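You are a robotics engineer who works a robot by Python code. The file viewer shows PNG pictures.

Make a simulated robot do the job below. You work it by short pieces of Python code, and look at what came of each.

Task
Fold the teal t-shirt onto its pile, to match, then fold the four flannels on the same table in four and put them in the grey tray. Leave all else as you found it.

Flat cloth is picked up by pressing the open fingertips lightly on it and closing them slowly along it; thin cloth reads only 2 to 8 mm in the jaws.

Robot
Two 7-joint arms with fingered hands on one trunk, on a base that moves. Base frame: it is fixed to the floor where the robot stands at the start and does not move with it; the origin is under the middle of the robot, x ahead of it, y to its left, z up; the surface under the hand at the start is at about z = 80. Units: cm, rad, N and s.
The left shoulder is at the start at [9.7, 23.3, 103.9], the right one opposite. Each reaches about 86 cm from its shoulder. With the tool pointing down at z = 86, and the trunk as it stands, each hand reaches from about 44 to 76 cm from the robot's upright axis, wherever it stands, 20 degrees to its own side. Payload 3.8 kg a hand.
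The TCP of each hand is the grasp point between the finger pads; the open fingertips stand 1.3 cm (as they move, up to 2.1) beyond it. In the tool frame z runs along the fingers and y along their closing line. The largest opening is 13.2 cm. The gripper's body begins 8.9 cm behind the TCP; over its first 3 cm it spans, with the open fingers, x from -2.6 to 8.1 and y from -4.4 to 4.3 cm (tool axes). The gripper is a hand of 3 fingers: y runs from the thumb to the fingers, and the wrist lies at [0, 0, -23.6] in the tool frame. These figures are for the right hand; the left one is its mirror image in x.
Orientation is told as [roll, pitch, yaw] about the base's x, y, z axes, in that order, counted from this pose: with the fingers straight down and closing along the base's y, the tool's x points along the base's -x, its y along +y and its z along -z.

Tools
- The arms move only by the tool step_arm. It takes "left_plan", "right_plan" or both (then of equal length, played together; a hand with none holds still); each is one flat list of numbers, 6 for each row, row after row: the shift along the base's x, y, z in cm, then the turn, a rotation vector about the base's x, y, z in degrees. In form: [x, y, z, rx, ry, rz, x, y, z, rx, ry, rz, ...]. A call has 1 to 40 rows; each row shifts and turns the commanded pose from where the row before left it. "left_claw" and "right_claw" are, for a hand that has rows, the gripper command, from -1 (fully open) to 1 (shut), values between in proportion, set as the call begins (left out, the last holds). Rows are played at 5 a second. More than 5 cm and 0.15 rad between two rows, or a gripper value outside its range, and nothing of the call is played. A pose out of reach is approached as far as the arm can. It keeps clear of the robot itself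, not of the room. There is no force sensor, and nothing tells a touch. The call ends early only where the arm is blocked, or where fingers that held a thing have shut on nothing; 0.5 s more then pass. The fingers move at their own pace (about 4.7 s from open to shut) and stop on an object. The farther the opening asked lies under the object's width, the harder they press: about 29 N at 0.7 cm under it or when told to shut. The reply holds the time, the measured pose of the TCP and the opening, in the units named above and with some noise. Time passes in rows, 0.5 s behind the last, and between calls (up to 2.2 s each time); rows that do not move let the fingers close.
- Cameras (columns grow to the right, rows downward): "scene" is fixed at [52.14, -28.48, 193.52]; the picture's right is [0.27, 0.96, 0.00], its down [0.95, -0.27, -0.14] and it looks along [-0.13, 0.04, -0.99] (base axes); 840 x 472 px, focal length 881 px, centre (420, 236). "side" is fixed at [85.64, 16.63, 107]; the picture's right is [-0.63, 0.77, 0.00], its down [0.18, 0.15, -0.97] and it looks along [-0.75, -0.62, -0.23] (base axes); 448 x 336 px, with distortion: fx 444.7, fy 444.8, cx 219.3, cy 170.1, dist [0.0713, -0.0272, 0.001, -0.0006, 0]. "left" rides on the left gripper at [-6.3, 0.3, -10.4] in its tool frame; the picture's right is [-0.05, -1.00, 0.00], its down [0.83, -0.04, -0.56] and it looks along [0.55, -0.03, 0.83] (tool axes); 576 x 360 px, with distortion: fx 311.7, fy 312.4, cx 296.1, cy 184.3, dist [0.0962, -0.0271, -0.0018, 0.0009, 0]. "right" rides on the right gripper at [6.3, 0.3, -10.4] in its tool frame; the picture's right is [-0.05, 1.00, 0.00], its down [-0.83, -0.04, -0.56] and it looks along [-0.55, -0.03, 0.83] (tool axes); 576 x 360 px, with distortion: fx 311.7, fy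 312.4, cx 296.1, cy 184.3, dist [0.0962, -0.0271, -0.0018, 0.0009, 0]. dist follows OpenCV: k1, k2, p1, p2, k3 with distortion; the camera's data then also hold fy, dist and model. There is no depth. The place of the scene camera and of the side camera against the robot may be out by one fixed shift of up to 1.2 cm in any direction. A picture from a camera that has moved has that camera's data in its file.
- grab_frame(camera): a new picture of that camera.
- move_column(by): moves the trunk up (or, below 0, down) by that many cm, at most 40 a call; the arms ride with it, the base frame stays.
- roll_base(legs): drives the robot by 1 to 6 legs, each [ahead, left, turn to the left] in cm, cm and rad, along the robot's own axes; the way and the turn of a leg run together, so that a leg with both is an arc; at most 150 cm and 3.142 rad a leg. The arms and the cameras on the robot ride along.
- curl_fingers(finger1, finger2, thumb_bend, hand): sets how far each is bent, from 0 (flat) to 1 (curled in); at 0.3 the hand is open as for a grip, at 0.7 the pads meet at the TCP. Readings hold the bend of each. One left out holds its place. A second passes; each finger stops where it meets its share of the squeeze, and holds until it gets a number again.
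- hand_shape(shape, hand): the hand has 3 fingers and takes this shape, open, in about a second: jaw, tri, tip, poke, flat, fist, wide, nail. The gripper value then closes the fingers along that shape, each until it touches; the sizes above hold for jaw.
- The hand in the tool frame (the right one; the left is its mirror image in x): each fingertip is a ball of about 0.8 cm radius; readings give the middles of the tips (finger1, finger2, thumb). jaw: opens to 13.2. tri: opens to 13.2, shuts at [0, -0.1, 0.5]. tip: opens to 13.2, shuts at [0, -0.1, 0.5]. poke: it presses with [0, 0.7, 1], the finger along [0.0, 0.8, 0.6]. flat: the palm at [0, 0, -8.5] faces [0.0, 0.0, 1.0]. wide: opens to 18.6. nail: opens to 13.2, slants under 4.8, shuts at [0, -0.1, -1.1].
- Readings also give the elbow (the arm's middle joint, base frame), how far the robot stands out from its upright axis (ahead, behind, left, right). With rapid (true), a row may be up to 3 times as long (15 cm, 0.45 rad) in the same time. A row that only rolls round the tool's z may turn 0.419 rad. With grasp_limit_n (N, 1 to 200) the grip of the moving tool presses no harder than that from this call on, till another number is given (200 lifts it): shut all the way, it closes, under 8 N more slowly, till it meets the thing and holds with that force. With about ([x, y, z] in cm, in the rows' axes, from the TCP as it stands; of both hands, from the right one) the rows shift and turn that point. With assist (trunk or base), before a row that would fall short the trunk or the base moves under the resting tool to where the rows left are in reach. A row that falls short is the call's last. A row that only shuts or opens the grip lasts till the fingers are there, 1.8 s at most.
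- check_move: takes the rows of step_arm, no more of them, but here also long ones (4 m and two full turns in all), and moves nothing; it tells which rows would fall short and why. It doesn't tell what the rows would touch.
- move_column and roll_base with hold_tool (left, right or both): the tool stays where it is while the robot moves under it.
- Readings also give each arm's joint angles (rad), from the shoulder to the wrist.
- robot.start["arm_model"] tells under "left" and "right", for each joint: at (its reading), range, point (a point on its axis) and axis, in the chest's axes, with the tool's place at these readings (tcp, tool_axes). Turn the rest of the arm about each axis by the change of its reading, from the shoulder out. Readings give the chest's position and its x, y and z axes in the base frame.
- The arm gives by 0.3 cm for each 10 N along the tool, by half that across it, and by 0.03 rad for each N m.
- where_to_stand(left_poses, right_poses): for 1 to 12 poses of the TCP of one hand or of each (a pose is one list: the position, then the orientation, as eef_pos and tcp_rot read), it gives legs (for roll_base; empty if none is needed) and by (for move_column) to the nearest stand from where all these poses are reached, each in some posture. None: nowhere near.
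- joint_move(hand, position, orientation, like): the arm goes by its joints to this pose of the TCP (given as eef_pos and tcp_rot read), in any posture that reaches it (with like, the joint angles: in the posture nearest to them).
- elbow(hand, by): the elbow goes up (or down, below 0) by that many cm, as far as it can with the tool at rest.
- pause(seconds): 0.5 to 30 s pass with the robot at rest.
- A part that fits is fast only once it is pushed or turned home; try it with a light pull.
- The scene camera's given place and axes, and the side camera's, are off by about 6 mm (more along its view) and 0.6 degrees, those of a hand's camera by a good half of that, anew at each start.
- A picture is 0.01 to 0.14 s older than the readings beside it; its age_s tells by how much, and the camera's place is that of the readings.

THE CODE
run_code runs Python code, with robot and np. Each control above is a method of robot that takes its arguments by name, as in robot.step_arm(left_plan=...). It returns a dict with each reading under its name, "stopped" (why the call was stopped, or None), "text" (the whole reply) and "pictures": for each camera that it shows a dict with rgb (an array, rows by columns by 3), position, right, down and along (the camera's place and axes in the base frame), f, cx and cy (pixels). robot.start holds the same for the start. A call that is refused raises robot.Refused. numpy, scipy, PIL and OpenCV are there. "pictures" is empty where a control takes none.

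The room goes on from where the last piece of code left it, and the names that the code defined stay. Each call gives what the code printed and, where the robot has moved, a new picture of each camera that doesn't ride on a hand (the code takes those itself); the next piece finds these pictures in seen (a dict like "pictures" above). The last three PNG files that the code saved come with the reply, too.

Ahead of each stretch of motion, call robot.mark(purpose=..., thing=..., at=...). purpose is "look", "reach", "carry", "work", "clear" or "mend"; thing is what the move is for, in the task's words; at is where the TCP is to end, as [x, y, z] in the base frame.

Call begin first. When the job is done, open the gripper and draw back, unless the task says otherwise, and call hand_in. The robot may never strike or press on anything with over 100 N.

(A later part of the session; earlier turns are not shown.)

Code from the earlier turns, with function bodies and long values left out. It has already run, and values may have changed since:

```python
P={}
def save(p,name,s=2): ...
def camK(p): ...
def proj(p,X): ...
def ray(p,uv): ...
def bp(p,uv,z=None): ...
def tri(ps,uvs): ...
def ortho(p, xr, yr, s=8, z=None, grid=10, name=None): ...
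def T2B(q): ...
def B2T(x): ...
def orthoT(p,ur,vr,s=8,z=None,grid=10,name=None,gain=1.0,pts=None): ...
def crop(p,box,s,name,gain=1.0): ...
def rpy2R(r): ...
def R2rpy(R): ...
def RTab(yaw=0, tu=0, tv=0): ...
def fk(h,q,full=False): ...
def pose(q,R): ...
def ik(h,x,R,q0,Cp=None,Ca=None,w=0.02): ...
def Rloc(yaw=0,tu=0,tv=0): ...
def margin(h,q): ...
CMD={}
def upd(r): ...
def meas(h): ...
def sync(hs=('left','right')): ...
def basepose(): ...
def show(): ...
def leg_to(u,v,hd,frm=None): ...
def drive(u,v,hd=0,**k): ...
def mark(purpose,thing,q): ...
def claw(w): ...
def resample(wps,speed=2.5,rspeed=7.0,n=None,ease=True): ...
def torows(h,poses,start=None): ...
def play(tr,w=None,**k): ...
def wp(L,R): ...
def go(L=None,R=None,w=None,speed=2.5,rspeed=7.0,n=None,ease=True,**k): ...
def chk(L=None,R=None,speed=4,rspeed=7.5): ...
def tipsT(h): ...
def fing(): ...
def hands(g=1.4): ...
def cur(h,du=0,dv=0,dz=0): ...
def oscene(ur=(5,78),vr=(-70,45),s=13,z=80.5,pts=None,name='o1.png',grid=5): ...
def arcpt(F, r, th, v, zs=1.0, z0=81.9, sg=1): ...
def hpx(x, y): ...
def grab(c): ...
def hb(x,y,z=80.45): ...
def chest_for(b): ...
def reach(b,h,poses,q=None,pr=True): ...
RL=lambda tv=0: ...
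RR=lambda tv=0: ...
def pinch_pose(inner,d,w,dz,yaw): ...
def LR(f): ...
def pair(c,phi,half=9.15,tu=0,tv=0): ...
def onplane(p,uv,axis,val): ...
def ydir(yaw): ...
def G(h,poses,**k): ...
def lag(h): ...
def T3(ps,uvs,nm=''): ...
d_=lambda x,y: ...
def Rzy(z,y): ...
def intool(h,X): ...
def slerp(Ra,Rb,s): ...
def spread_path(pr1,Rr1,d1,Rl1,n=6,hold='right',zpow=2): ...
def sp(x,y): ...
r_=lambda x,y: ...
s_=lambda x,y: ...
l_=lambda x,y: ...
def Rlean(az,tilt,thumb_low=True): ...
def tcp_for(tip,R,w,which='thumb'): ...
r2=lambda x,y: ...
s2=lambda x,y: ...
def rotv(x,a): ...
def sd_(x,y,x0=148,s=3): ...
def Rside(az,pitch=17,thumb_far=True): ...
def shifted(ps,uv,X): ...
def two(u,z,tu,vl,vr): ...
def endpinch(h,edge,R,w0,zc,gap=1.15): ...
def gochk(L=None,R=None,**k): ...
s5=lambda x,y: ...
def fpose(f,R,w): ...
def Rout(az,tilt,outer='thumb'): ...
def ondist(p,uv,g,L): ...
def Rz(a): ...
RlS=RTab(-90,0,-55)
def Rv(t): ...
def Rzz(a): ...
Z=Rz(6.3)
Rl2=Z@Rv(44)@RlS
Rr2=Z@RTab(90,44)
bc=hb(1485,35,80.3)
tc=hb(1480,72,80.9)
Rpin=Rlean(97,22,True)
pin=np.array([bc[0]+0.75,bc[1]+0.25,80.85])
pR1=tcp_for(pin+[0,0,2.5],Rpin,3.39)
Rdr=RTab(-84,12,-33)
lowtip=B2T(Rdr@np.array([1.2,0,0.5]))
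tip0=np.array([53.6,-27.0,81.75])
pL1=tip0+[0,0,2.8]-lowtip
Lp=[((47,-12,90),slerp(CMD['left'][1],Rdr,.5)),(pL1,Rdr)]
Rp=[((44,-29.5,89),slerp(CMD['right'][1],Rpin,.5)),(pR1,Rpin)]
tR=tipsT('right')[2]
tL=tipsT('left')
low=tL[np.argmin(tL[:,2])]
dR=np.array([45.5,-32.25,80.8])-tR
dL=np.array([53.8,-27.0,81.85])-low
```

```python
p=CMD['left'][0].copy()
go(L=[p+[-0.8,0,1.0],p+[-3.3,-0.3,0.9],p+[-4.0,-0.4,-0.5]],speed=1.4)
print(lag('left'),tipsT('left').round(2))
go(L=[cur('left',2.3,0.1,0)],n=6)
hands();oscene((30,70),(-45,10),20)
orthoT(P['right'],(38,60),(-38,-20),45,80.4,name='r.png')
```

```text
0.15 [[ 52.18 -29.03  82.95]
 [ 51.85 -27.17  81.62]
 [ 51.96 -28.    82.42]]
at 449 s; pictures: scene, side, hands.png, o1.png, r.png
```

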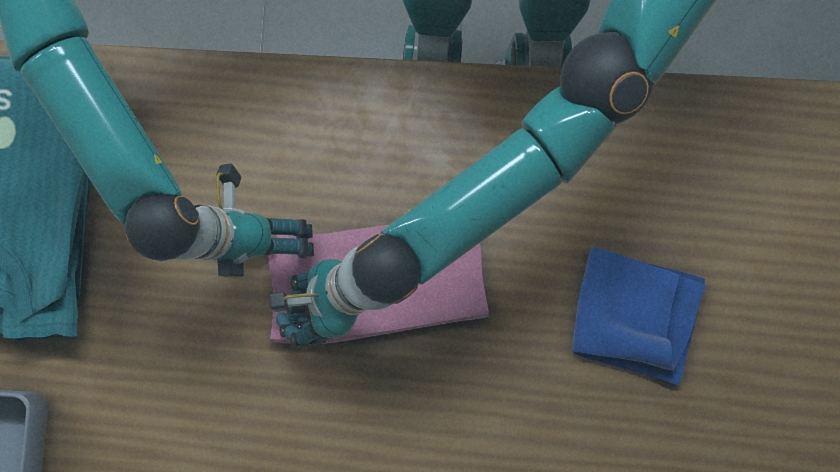

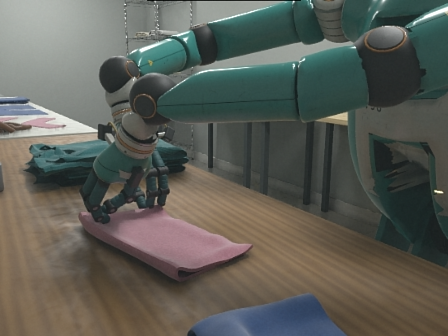

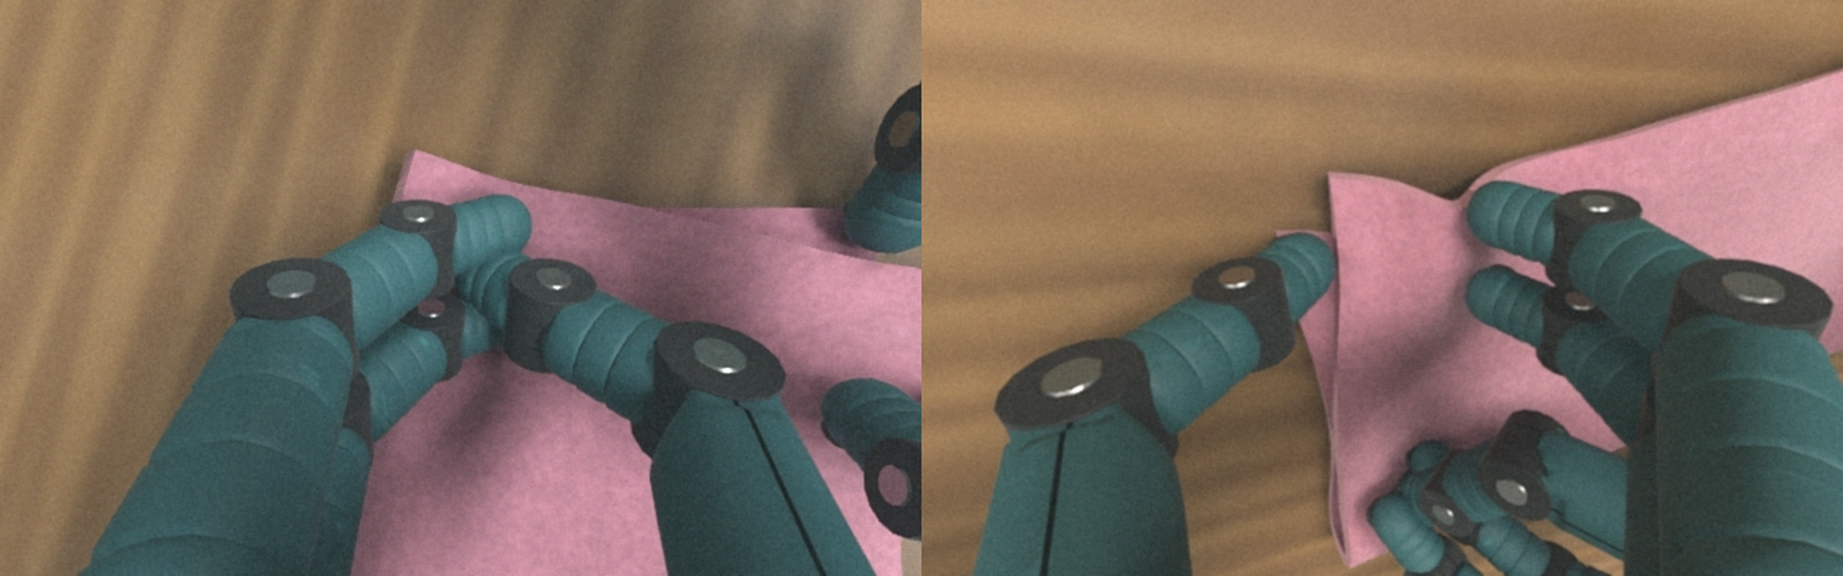

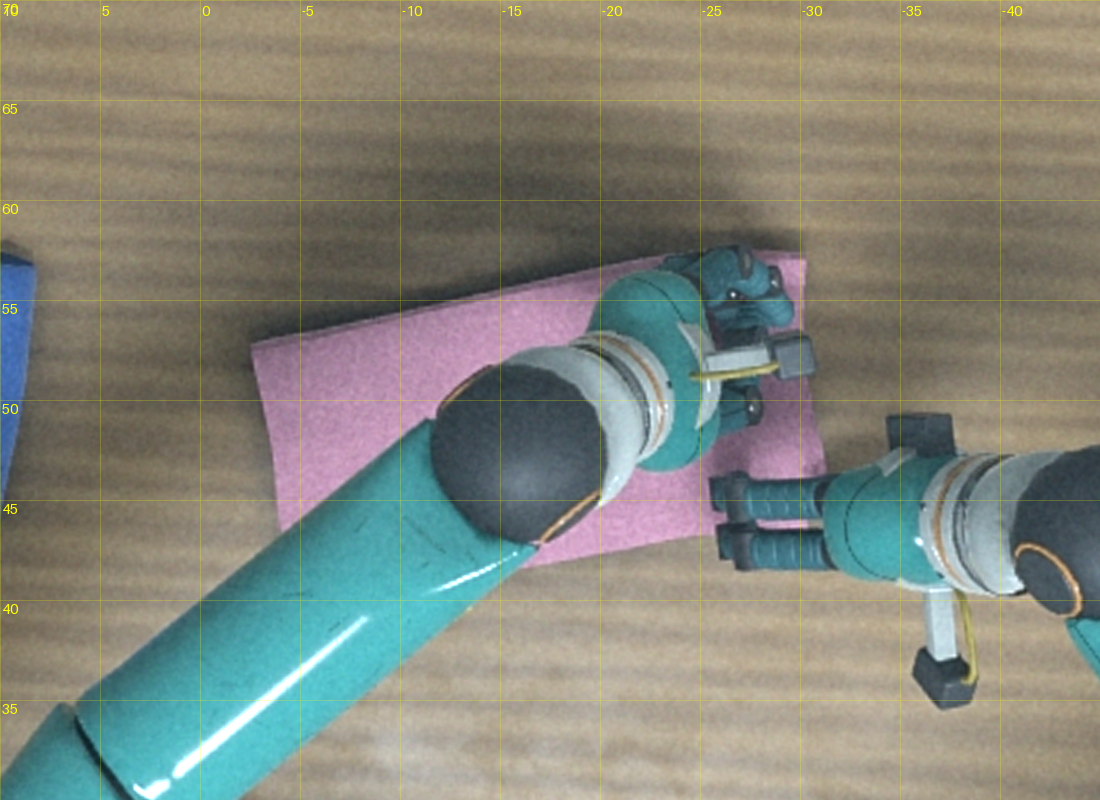

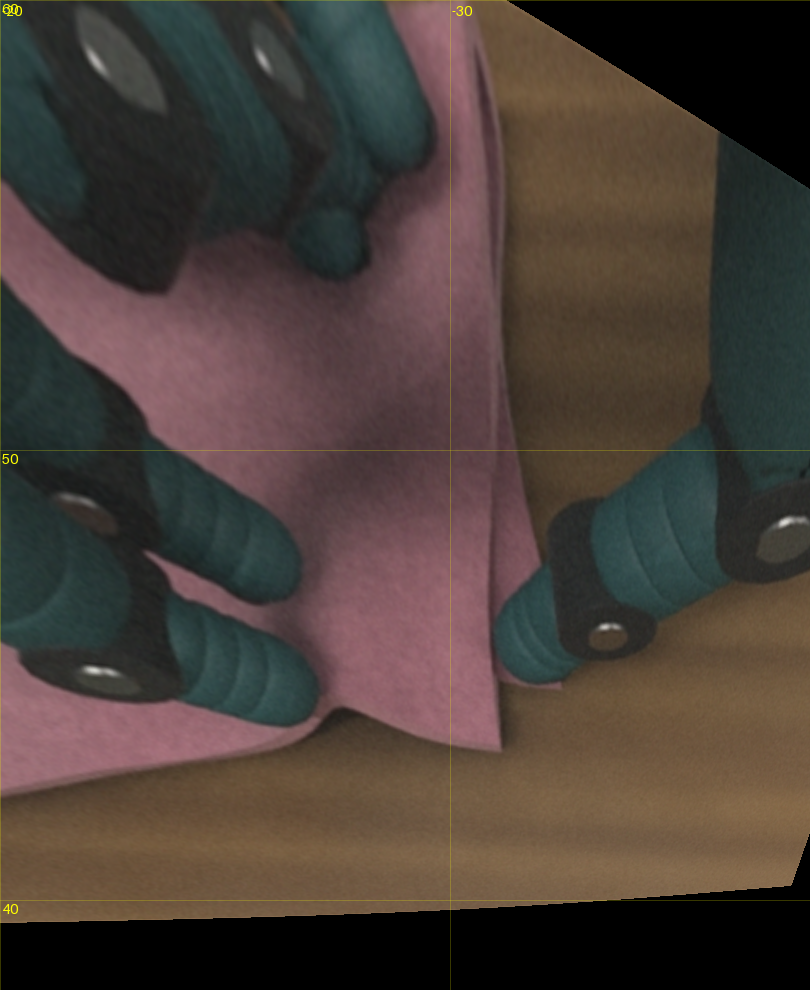

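```python
Rb=Rout(-99,15,'thumb');nb=np.array([np.cos(np.radians(-99)),np.sin(np.radians(-99)),0])
eb=np.array([50.0,8.9,0]);preL=tcp_for(eb+1.3*nb+[0,0,85.5],Rb,3.6)
Rm=RTab(9);preR=np.array([48.6,-17.8,87.5])
Lp=[cur('left',0,0.5,2.5),((52,-12,91),slerp(CMD['left'][1],Rb,.5)),((50.5,3,89.5),slerp(CMD['left'][1],Rb,.9)),(preL,Rb)]
Rp=[cur('right',0,0,2.2),((46.3,-27,86.5),slerp(CMD['right'][1],Rm,.3)),((47.8,-21,87.8),slerp(CMD['right'][1],Rm,.8)),(preR,Rm)]
mark('reach','blue flannel',preL)
gochk(Lp,Rp,w={'left':3.6,'right':4.0},speed=2.8,rspeed=7.5)
show();hands();oscene((30,70),(-40,30),18)
```

```text
every row is in reach
left fingertips at the last pose, as now bent (base frame): [[51.2, -6.9, 86.2], [48.9, -6.2, 86.3], [50.2, -6.2, 86.5]]
right fingertips at the last pose, as now bent (base frame): [[39.6, -29.7, 87.0], [42.0, -30.1, 87.0], [40.0, -34.7, 87.1]]
left [49.56 10.19 86.57] cmd [50.17  9.98 86.61] z [ 0.04  0.26 -0.97] y [0.15 0.95 0.26] w 3.63 q [ 1.42  0.62 -1.2   1.52 -1.93  1.76 -0.57]
right [ 48.56 -17.65  87.43] cmd [ 48.6 -17.8  87.5] z [ 0. -0. -1.] y [-0.16  0.99 -0.  ] w 4.11 q [ 1.35  0.88 -1.15  1.66 -1.74  1.53  2.46]
base [-0.  -1.6  0.2] t 453.3 chest [-1.04, -1.39, 117.3]
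at 453 s; pictures: scene, side, hands.png, o1.png
```

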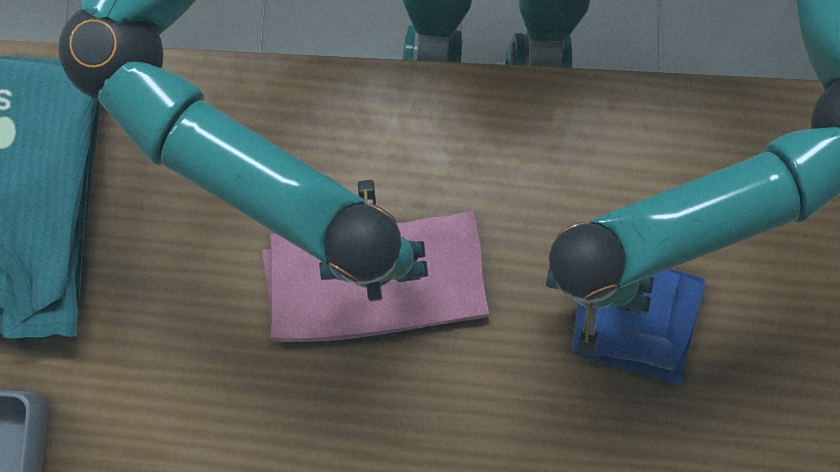

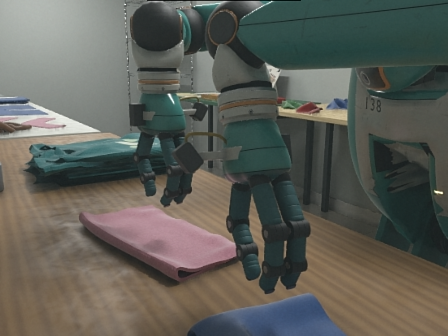

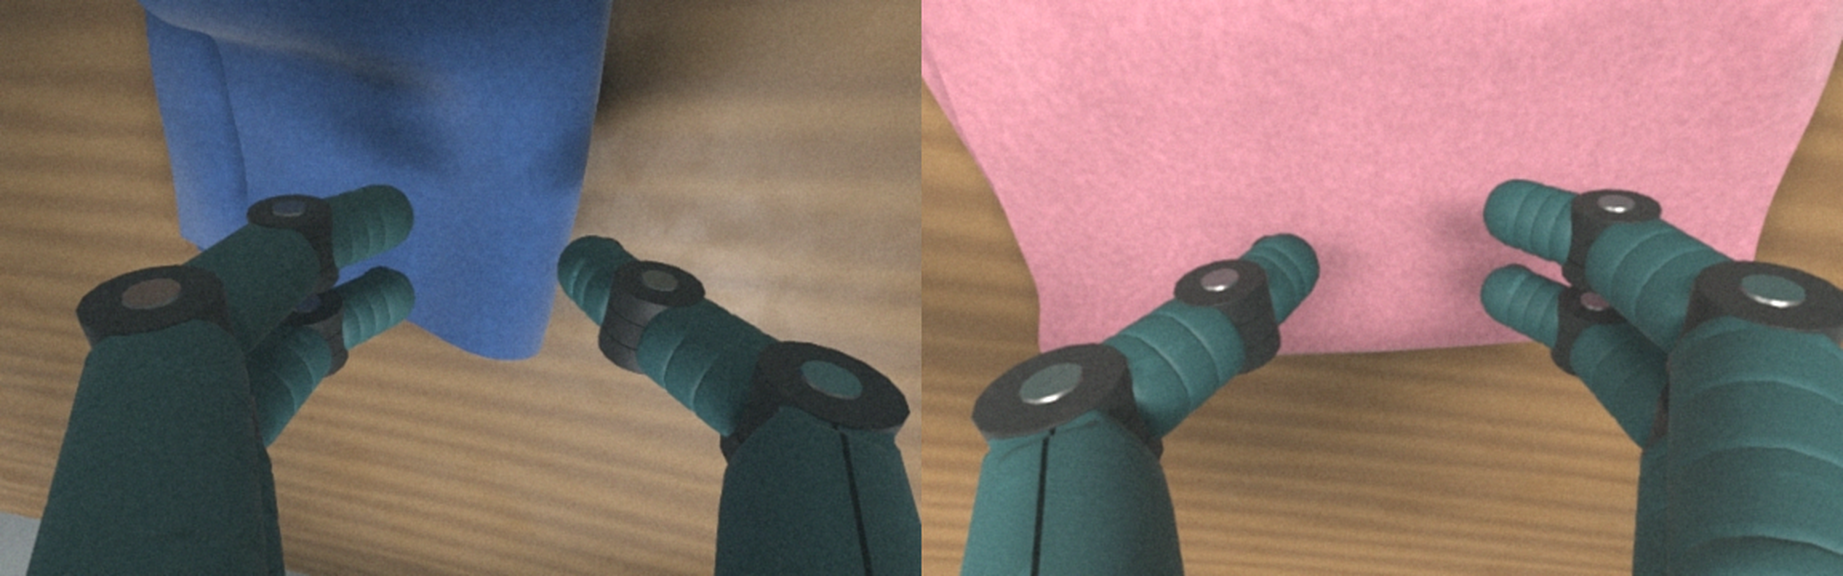

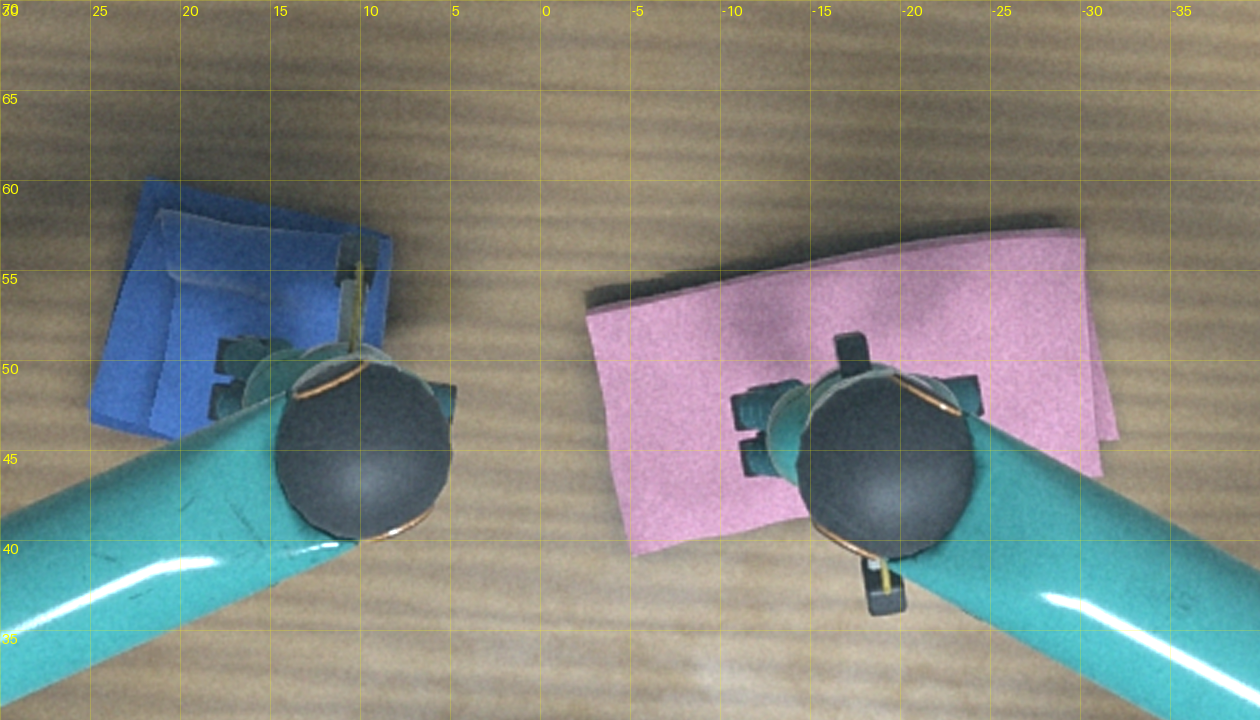

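```python
sync()
for nm,xy in dict(l1=(1843,40),l2=(1790,150),l3=(1755,255),r1=(925,55),r2=(985,160),r3=(1040,300),r4=(1041,348),far=(1400,349)).items(): print(nm,hb(*xy,80.8))
for nm,xy in dict(f1=(605,30),f2=(583,170),f3=(560,270),f4=(540,355)).items(): print(nm,hb(*xy,81.3))
print(tipsT('left').round(1),tipsT('right').round(1))
```

```text
l1 [43.36 -5.01 80.8 ]
l2 [46.52 -4.72 80.8 ]
l3 [50.39 -3.82 80.8 ]
r1 [ 46.56 -31.81  80.8 ]
r2 [ 49.64 -31.25  80.8 ]
r3 [ 55.3  -31.14  80.8 ]
r4 [ 57.85 -31.77  80.8 ]
far [ 56.4  -16.56  80.8 ]
f1 [53.95  7.67 81.3 ]
f2 [50.31  8.13 81.3 ]
f3 [46.81  8.85 81.3 ]
f4 [42.97  9.67 81.3 ]
[[51.2 12.6 86.7]
 [48.8 13.  86.8]
 [49.2  7.7 85.5]] [[ 46.9 -15.1  86.9]
 [ 49.3 -14.7  87. ]
 [ 49.  -20.5  87. ]]
at 453 s; pictures: none, as the robot has not moved
```

```python
eb=np.array([50.0,8.2,0]);pb0=tcp_for(eb+1.2*nb+[0,0,81.05],Rb,3.63);pm0=np.array([49.1,-17.9,81.5])
mark('reach','pink flannel',pm0)
gochk([(pb0+[0,0,1.6],Rb),(pb0,Rb)],[(pm0+[0,0,1.6],Rm),(pm0,Rm)],speed=1.5)
print(lag('left'),lag('right'),tipsT('left').round(2),tipsT('right').round(2))
hands()
```

```text
every row is in reach
left fingertips at the last pose, as now bent (base frame): [[52.8, -5.4, 82.3], [50.7, -4.3, 82.3], [49.4, -9.4, 81.1]]
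right fingertips at the last pose, as now bent (base frame): [[40.1, -29.7, 81.0], [42.4, -30.1, 81.0], [40.3, -35.5, 81.1]]
0.07 0.18 [[51.82 11.81 82.39]
 [49.43 12.2  82.43]
 [49.81  6.88 81.19]] [[ 47.48 -15.29  81.17]
 [ 49.9  -14.95  81.23]
 [ 49.55 -20.75  81.28]]
at 455 s; pictures: scene, side, hands.png
```

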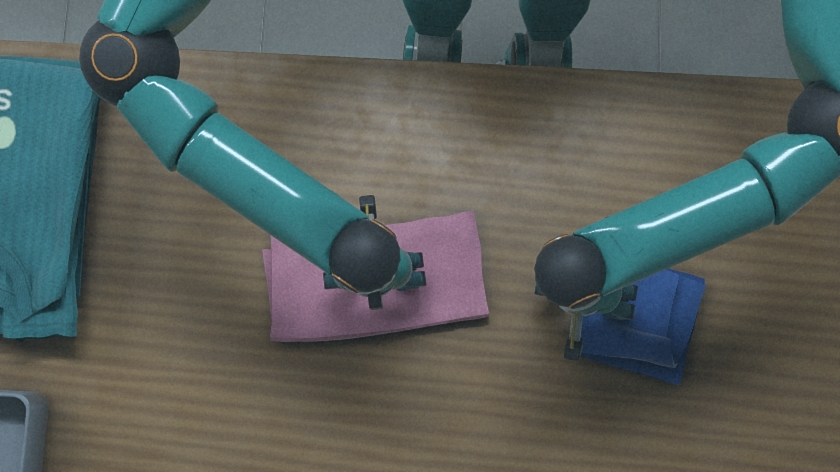

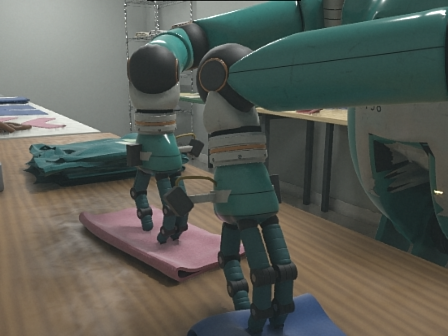

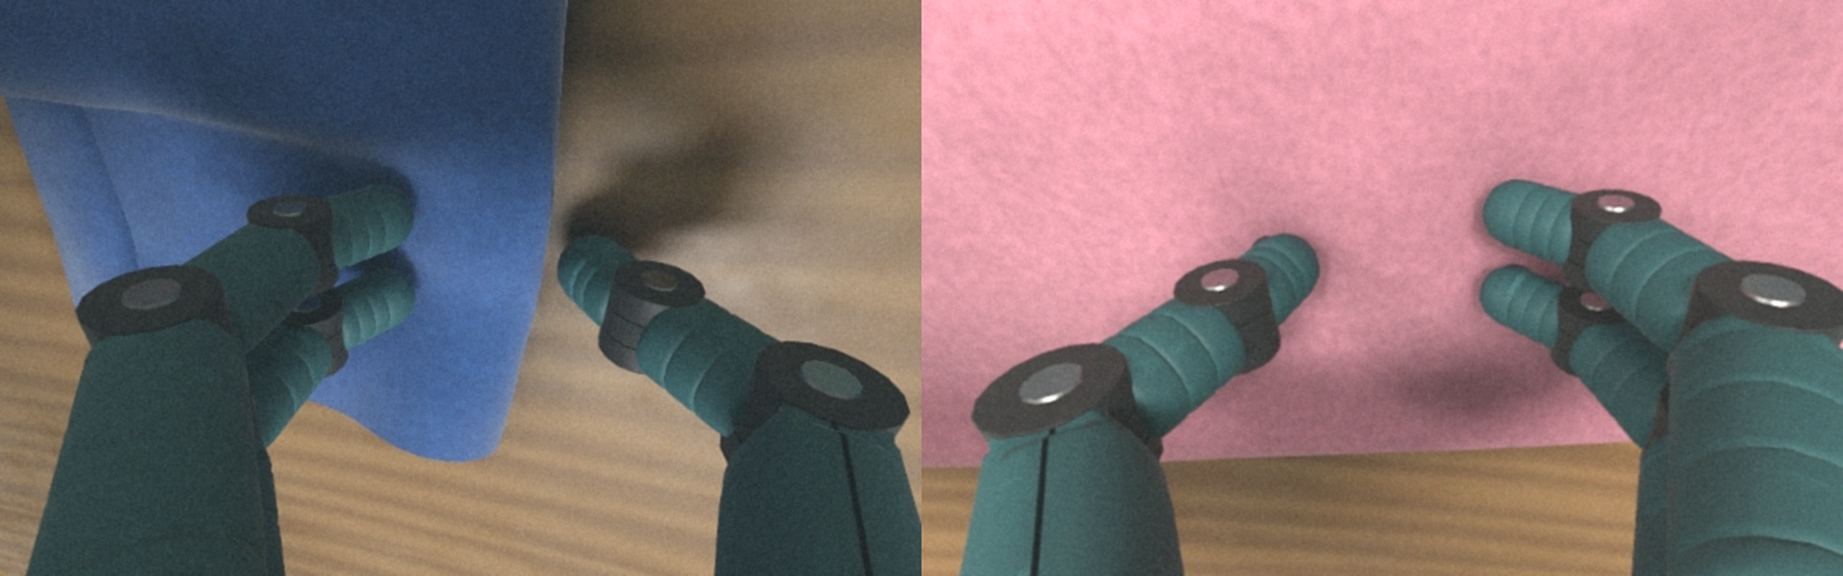

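```python
pb1=pb0-1.6*nb+[0,0,0.1]
go([pb1],[pm0+[0,0,0.05]],w=0,n=8,ease=False)
show();print(lag('left'),lag('right'),tipsT('left').round(2),tipsT('right').round(2))
hands();crop(grab('side'),(60,160,360,336),4.5,'side.png',gain=1.6)
```

```text
left [50.41 10.96 82.39] cmd [50.44 10.97 82.26] z [ 0.04  0.26 -0.97] y [0.15 0.95 0.26] w 0.42 q [ 1.37  0.6  -1.24  1.44 -1.98  1.67 -0.61]
right [ 49.15 -17.79  81.79] cmd [ 49.1  -17.9   81.55] z [ 0.  0. -1.] y [-0.16  0.99  0.  ] w 0.81 q [ 1.28  0.83 -1.2   1.58 -1.81  1.44  2.41]
base [-0.  -1.6  0.2] t 457.1 chest [-1.09, -1.35, 117.3]
0.13 0.24 [[51.65 11.85 82.09]
 [49.37 11.89 82.05]
 [50.24  9.95 81.64]] [[ 47.79 -16.92  81.05]
 [ 50.1  -16.52  81.18]
 [ 49.41 -19.48  81.43]]
at 458 s; pictures: scene, side, hands.png, side.png
```

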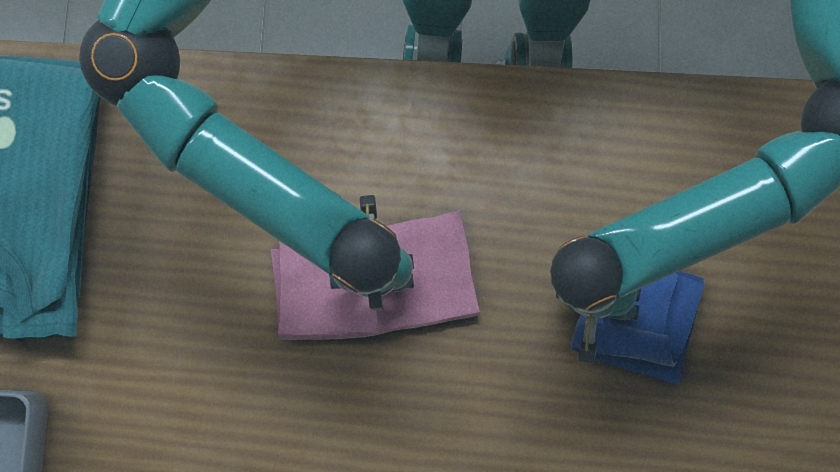

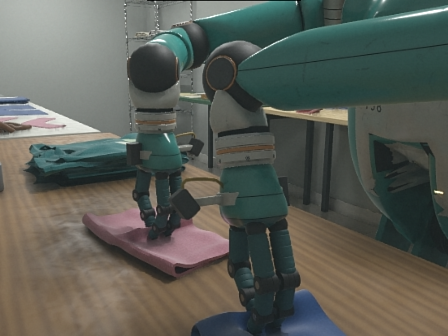

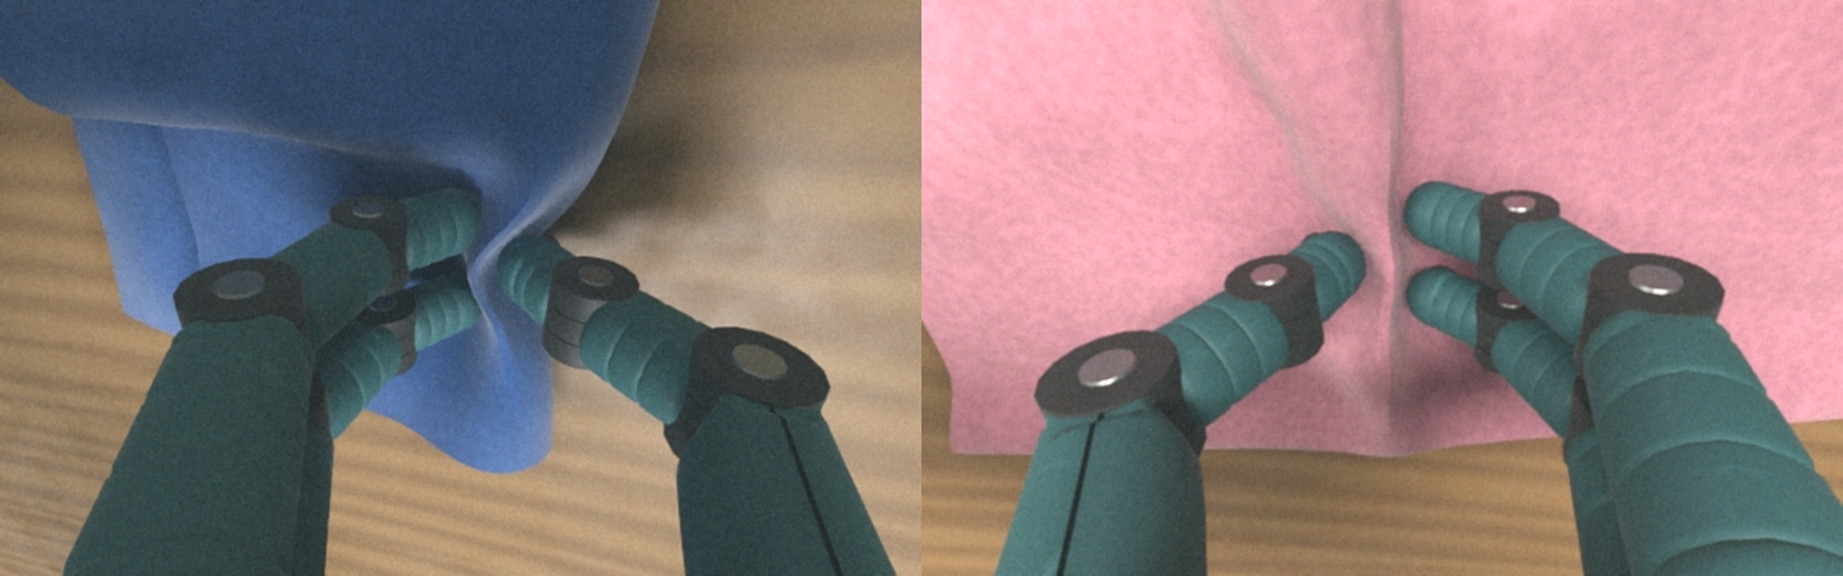

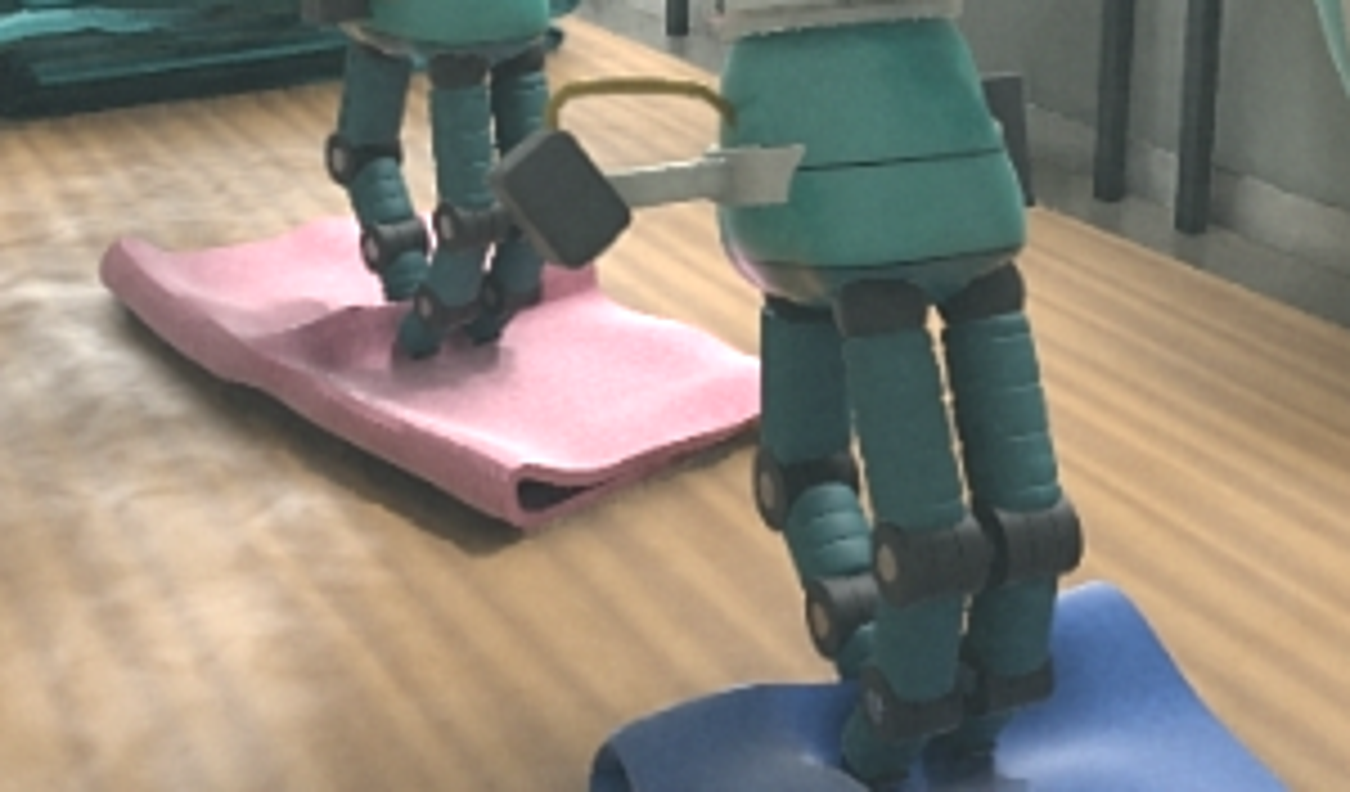

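```python
import inspect
show()
```

```text
left [50.41 10.96 82.39] cmd [50.44 10.97 82.26] z [ 0.04  0.26 -0.97] y [0.15 0.95 0.26] w 0.42 q [ 1.37  0.6  -1.24  1.44 -1.98  1.67 -0.61]
right [ 49.15 -17.79  81.79] cmd [ 49.1  -17.9   81.55] z [ 0.  0. -1.] y [-0.16  0.99  0.  ] w 0.81 q [ 1.28  0.83 -1.2   1.58 -1.81  1.44  2.41]
base [-0.  -1.6  0.2] t 457.1 chest [-1.09, -1.35, 117.3]
at 458 s; pictures: none, as the robot has not moved
```

```python
hands()
oscene()
save(grab('side')['rgb'],'side.png',2)
```

```text
at 458 s; pictures: hands.png, o1.png, side.png
```

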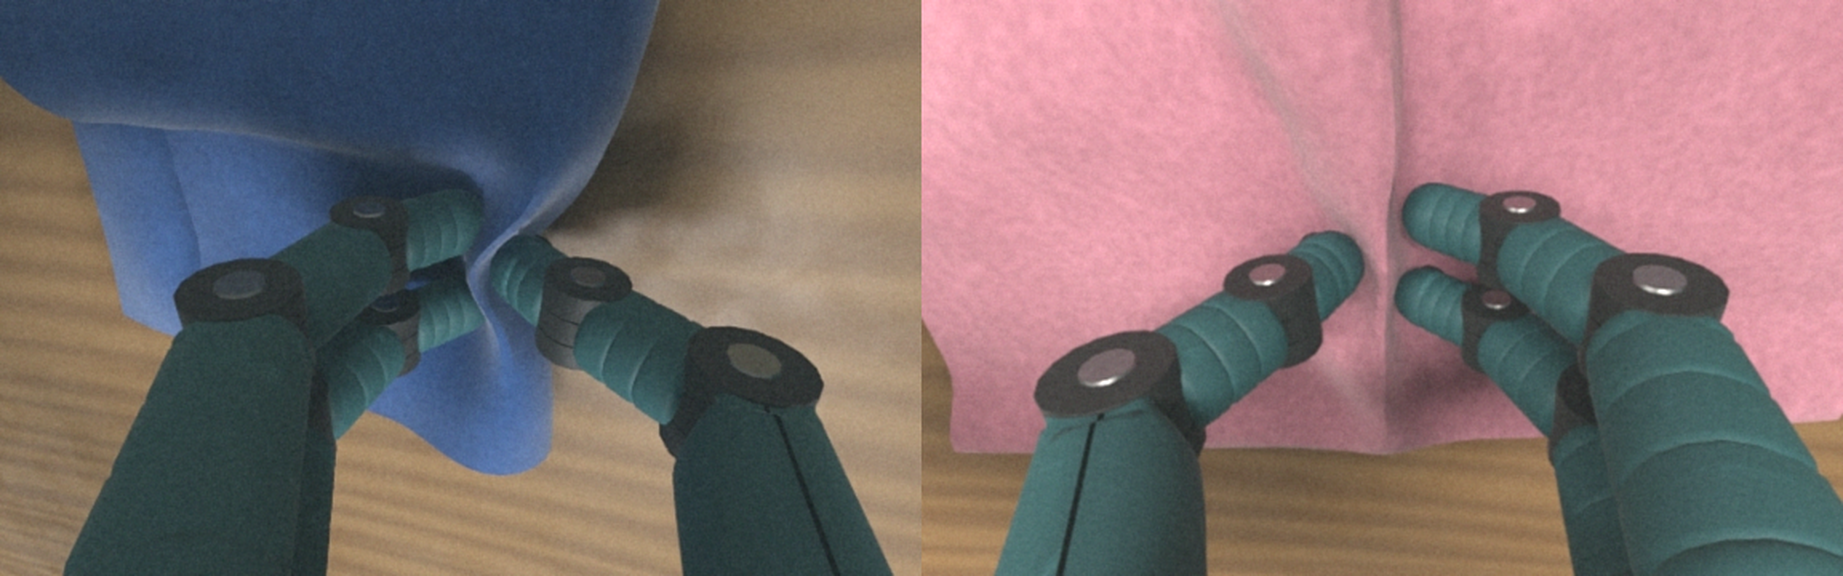

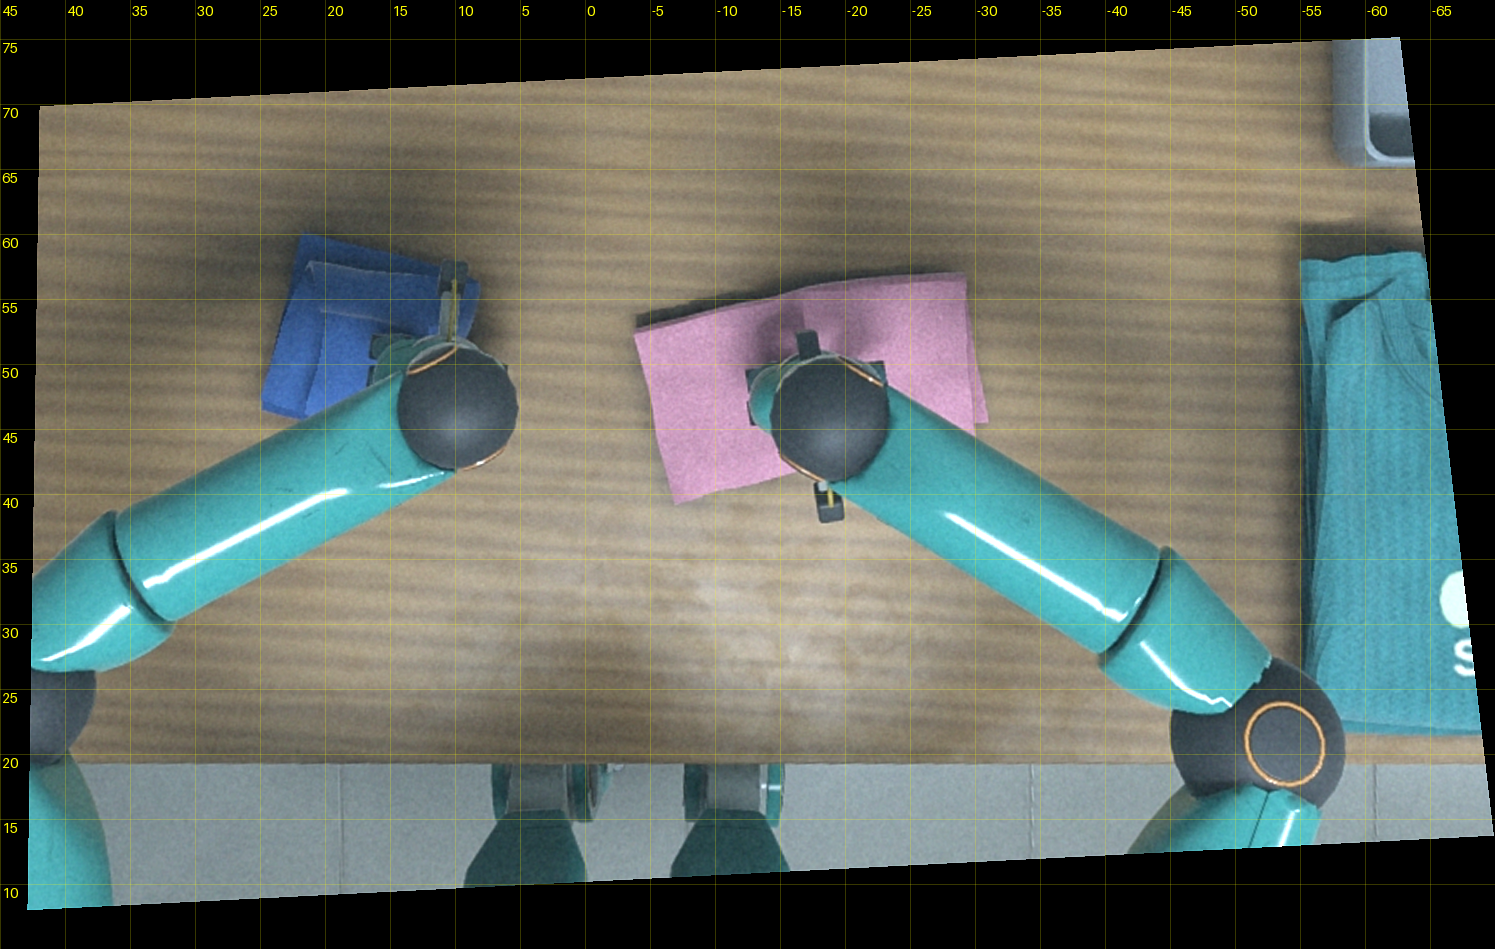

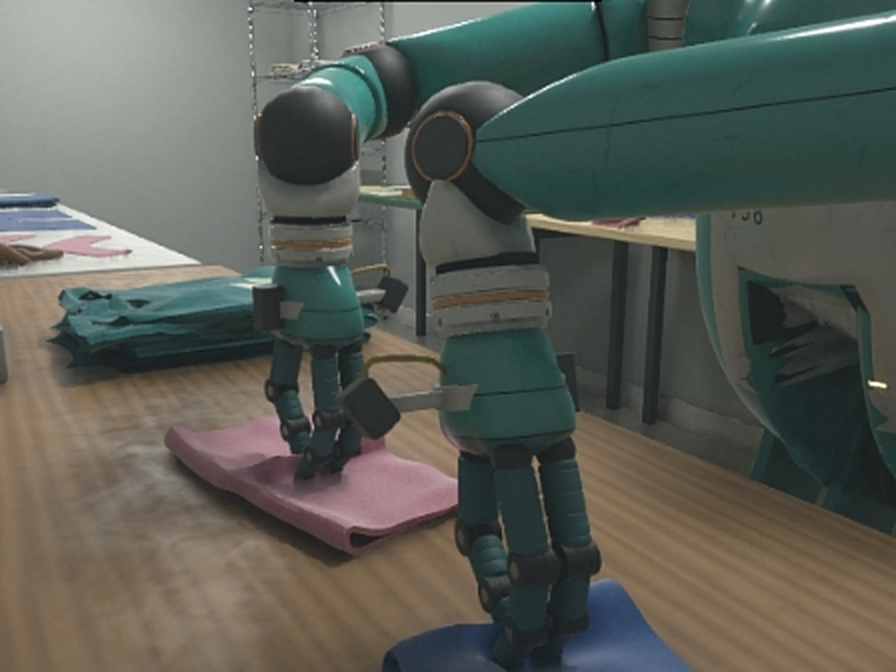

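```python
mark('carry','blue and pink flannels',[50,14,103])
r=gochk(L=[(cur('left',0.2,1.2,9),None)],R=[(cur('right',0,0,9),None)],speed=1.6)
show();hands();oscene();save(grab('side')['rgb'],'side.png',2)
```

```text
every row is in reach
left fingertips at the last pose, as now bent (base frame): [[53.4, -4.3, 91.0], [51.1, -3.5, 91.0], [51.4, -5.4, 90.7]]
right fingertips at the last pose, as now bent (base frame): [[39.8, -31.6, 90.0], [42.1, -32.4, 90.0], [40.5, -34.4, 90.2]]
left [50.62 12.22 91.27] cmd [50.64 12.17 91.26] z [ 0.04  0.26 -0.97] y [0.15 0.95 0.26] w 0.39 q [ 1.5   0.7  -1.21  1.53 -1.83  1.78 -0.61]
right [ 49.16 -17.91  90.6 ] cmd [ 49.1  -17.9   90.55] z [ 0.  0. -1.] y [-0.16  0.99  0.  ] w 0.39 q [ 1.4   0.9  -1.14  1.66 -1.68  1.57  2.44]
base [-0.  -1.6  0.2] t 459.9 chest [-1.09, -1.36, 117.36]
at 460 s; pictures: scene, side, hands.png, o1.png, side.png
```

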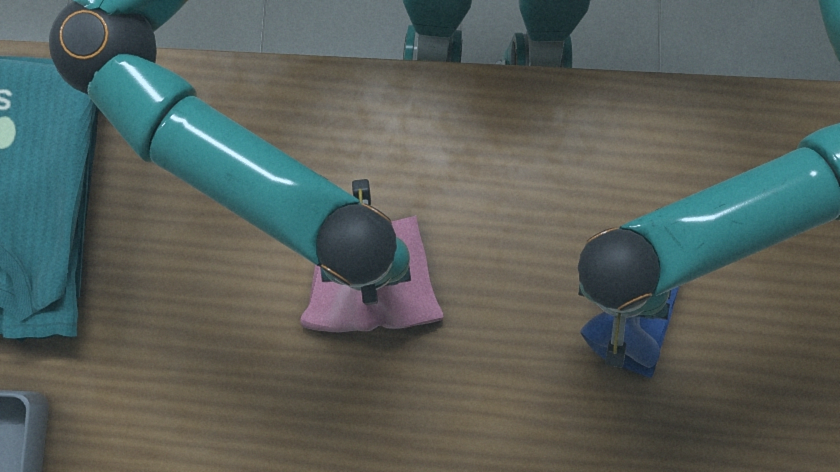

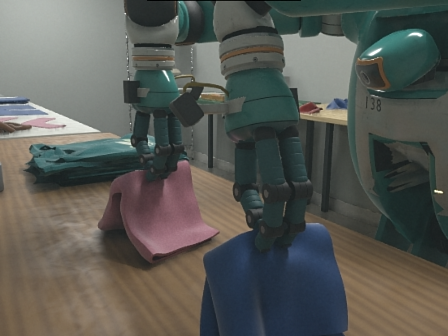

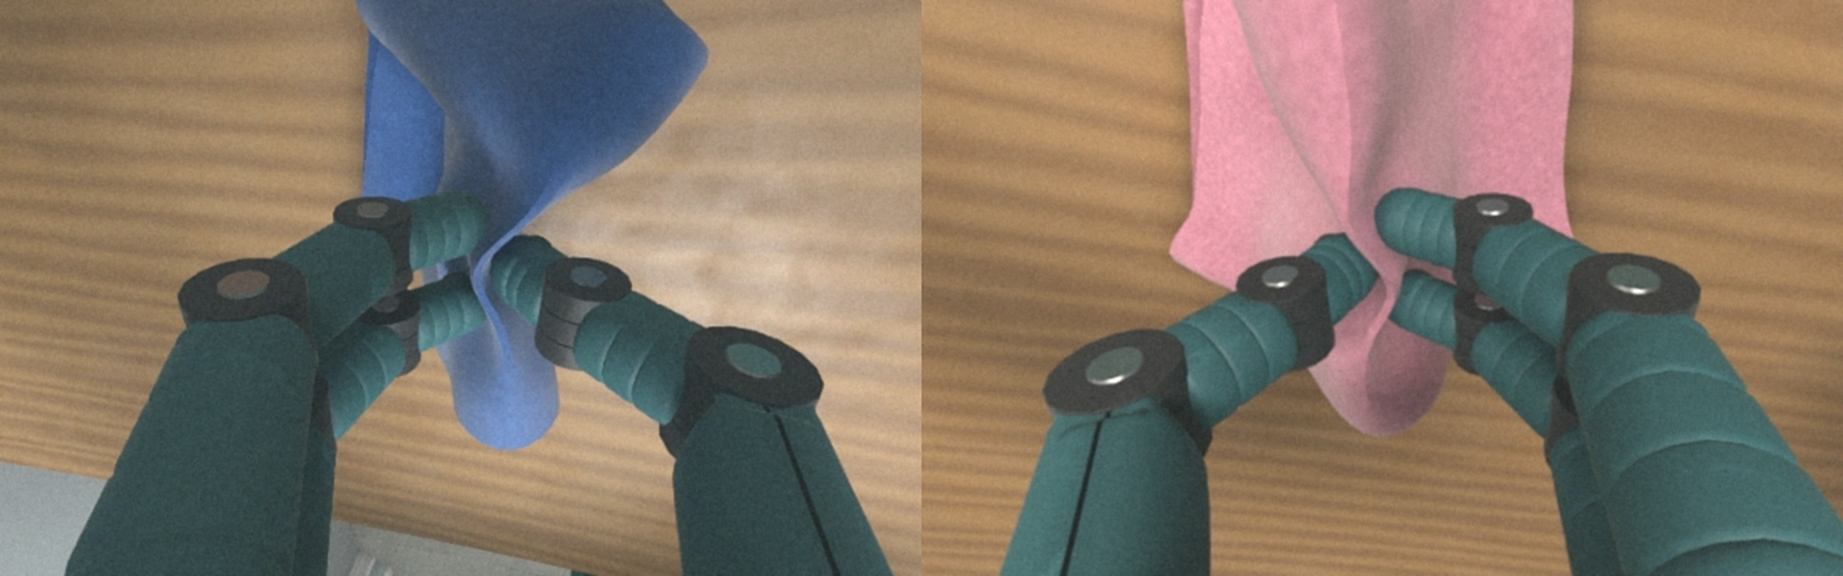

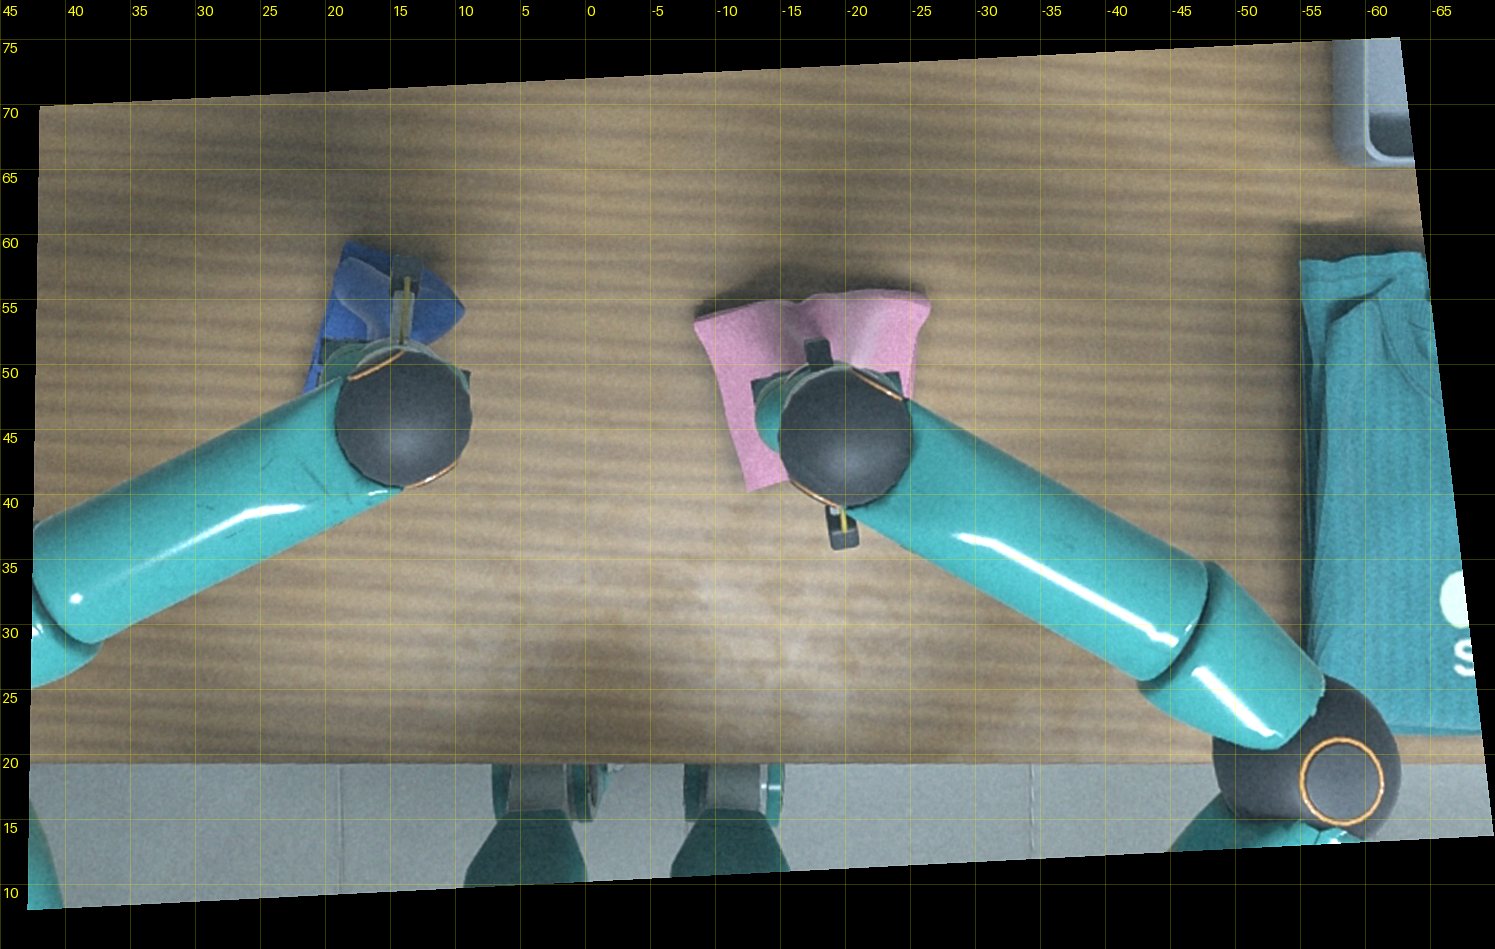

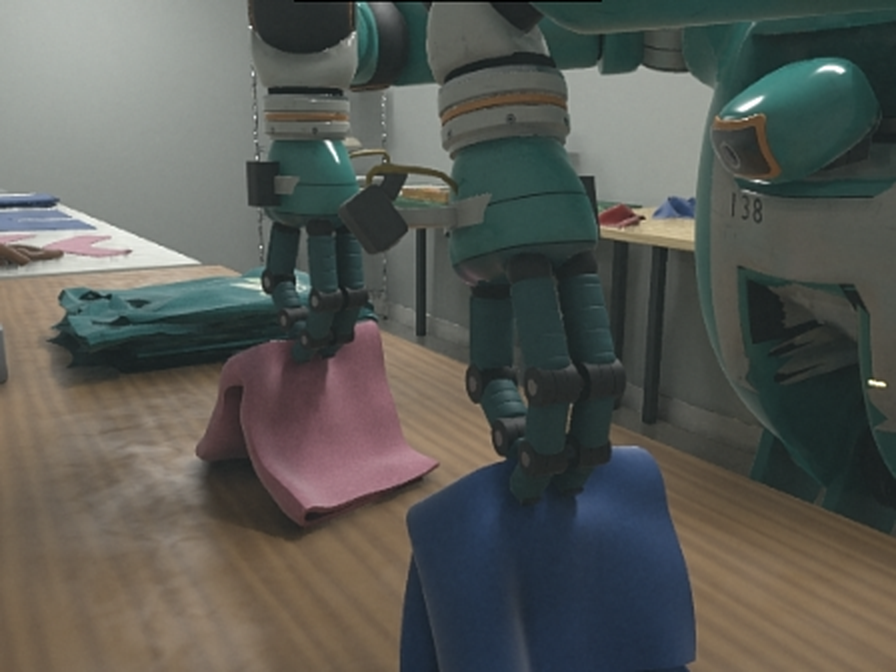

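```python
r=gochk(L=[(cur('left',0.2,1.0,11),Rout(-99,4,'thumb'))],R=[(cur('right',0,0,11.5),None)],speed=2.0)
show();hands();oscene(z=92);save(grab('side')['rgb'],'side.png',2.5)
```

```text
every row is in reach
left fingertips at the last pose, as now bent (base frame): [[53.8, -3.6, 101.9], [51.6, -2.7, 101.9], [51.9, -4.7, 101.9]]
right fingertips at the last pose, as now bent (base frame): [[39.6, -32.3, 101.7], [42.0, -32.6, 101.7], [40.6, -34.1, 101.8]]
left [ 50.8   13.11 102.23] cmd [ 50.84  13.17 102.26] z [ 0.01  0.07 -1.  ] y [0.16 0.98 0.07] w 0.39 q [ 1.68  0.88 -1.16  1.55 -1.52  1.75 -0.7 ]
right [ 49.13 -17.9  102.14] cmd [ 49.1  -17.9  102.05] z [-0. -0. -1.] y [-0.16  0.99 -0.  ] w 0.39 q [ 1.58  0.95 -1.04  1.64 -1.52  1.76  2.45]
base [-0.  -1.6  0.2] t 462.3 chest [-1.02, -1.4, 117.27]
at 465 s; pictures: scene, side, hands.png, o1.png, side.png
```

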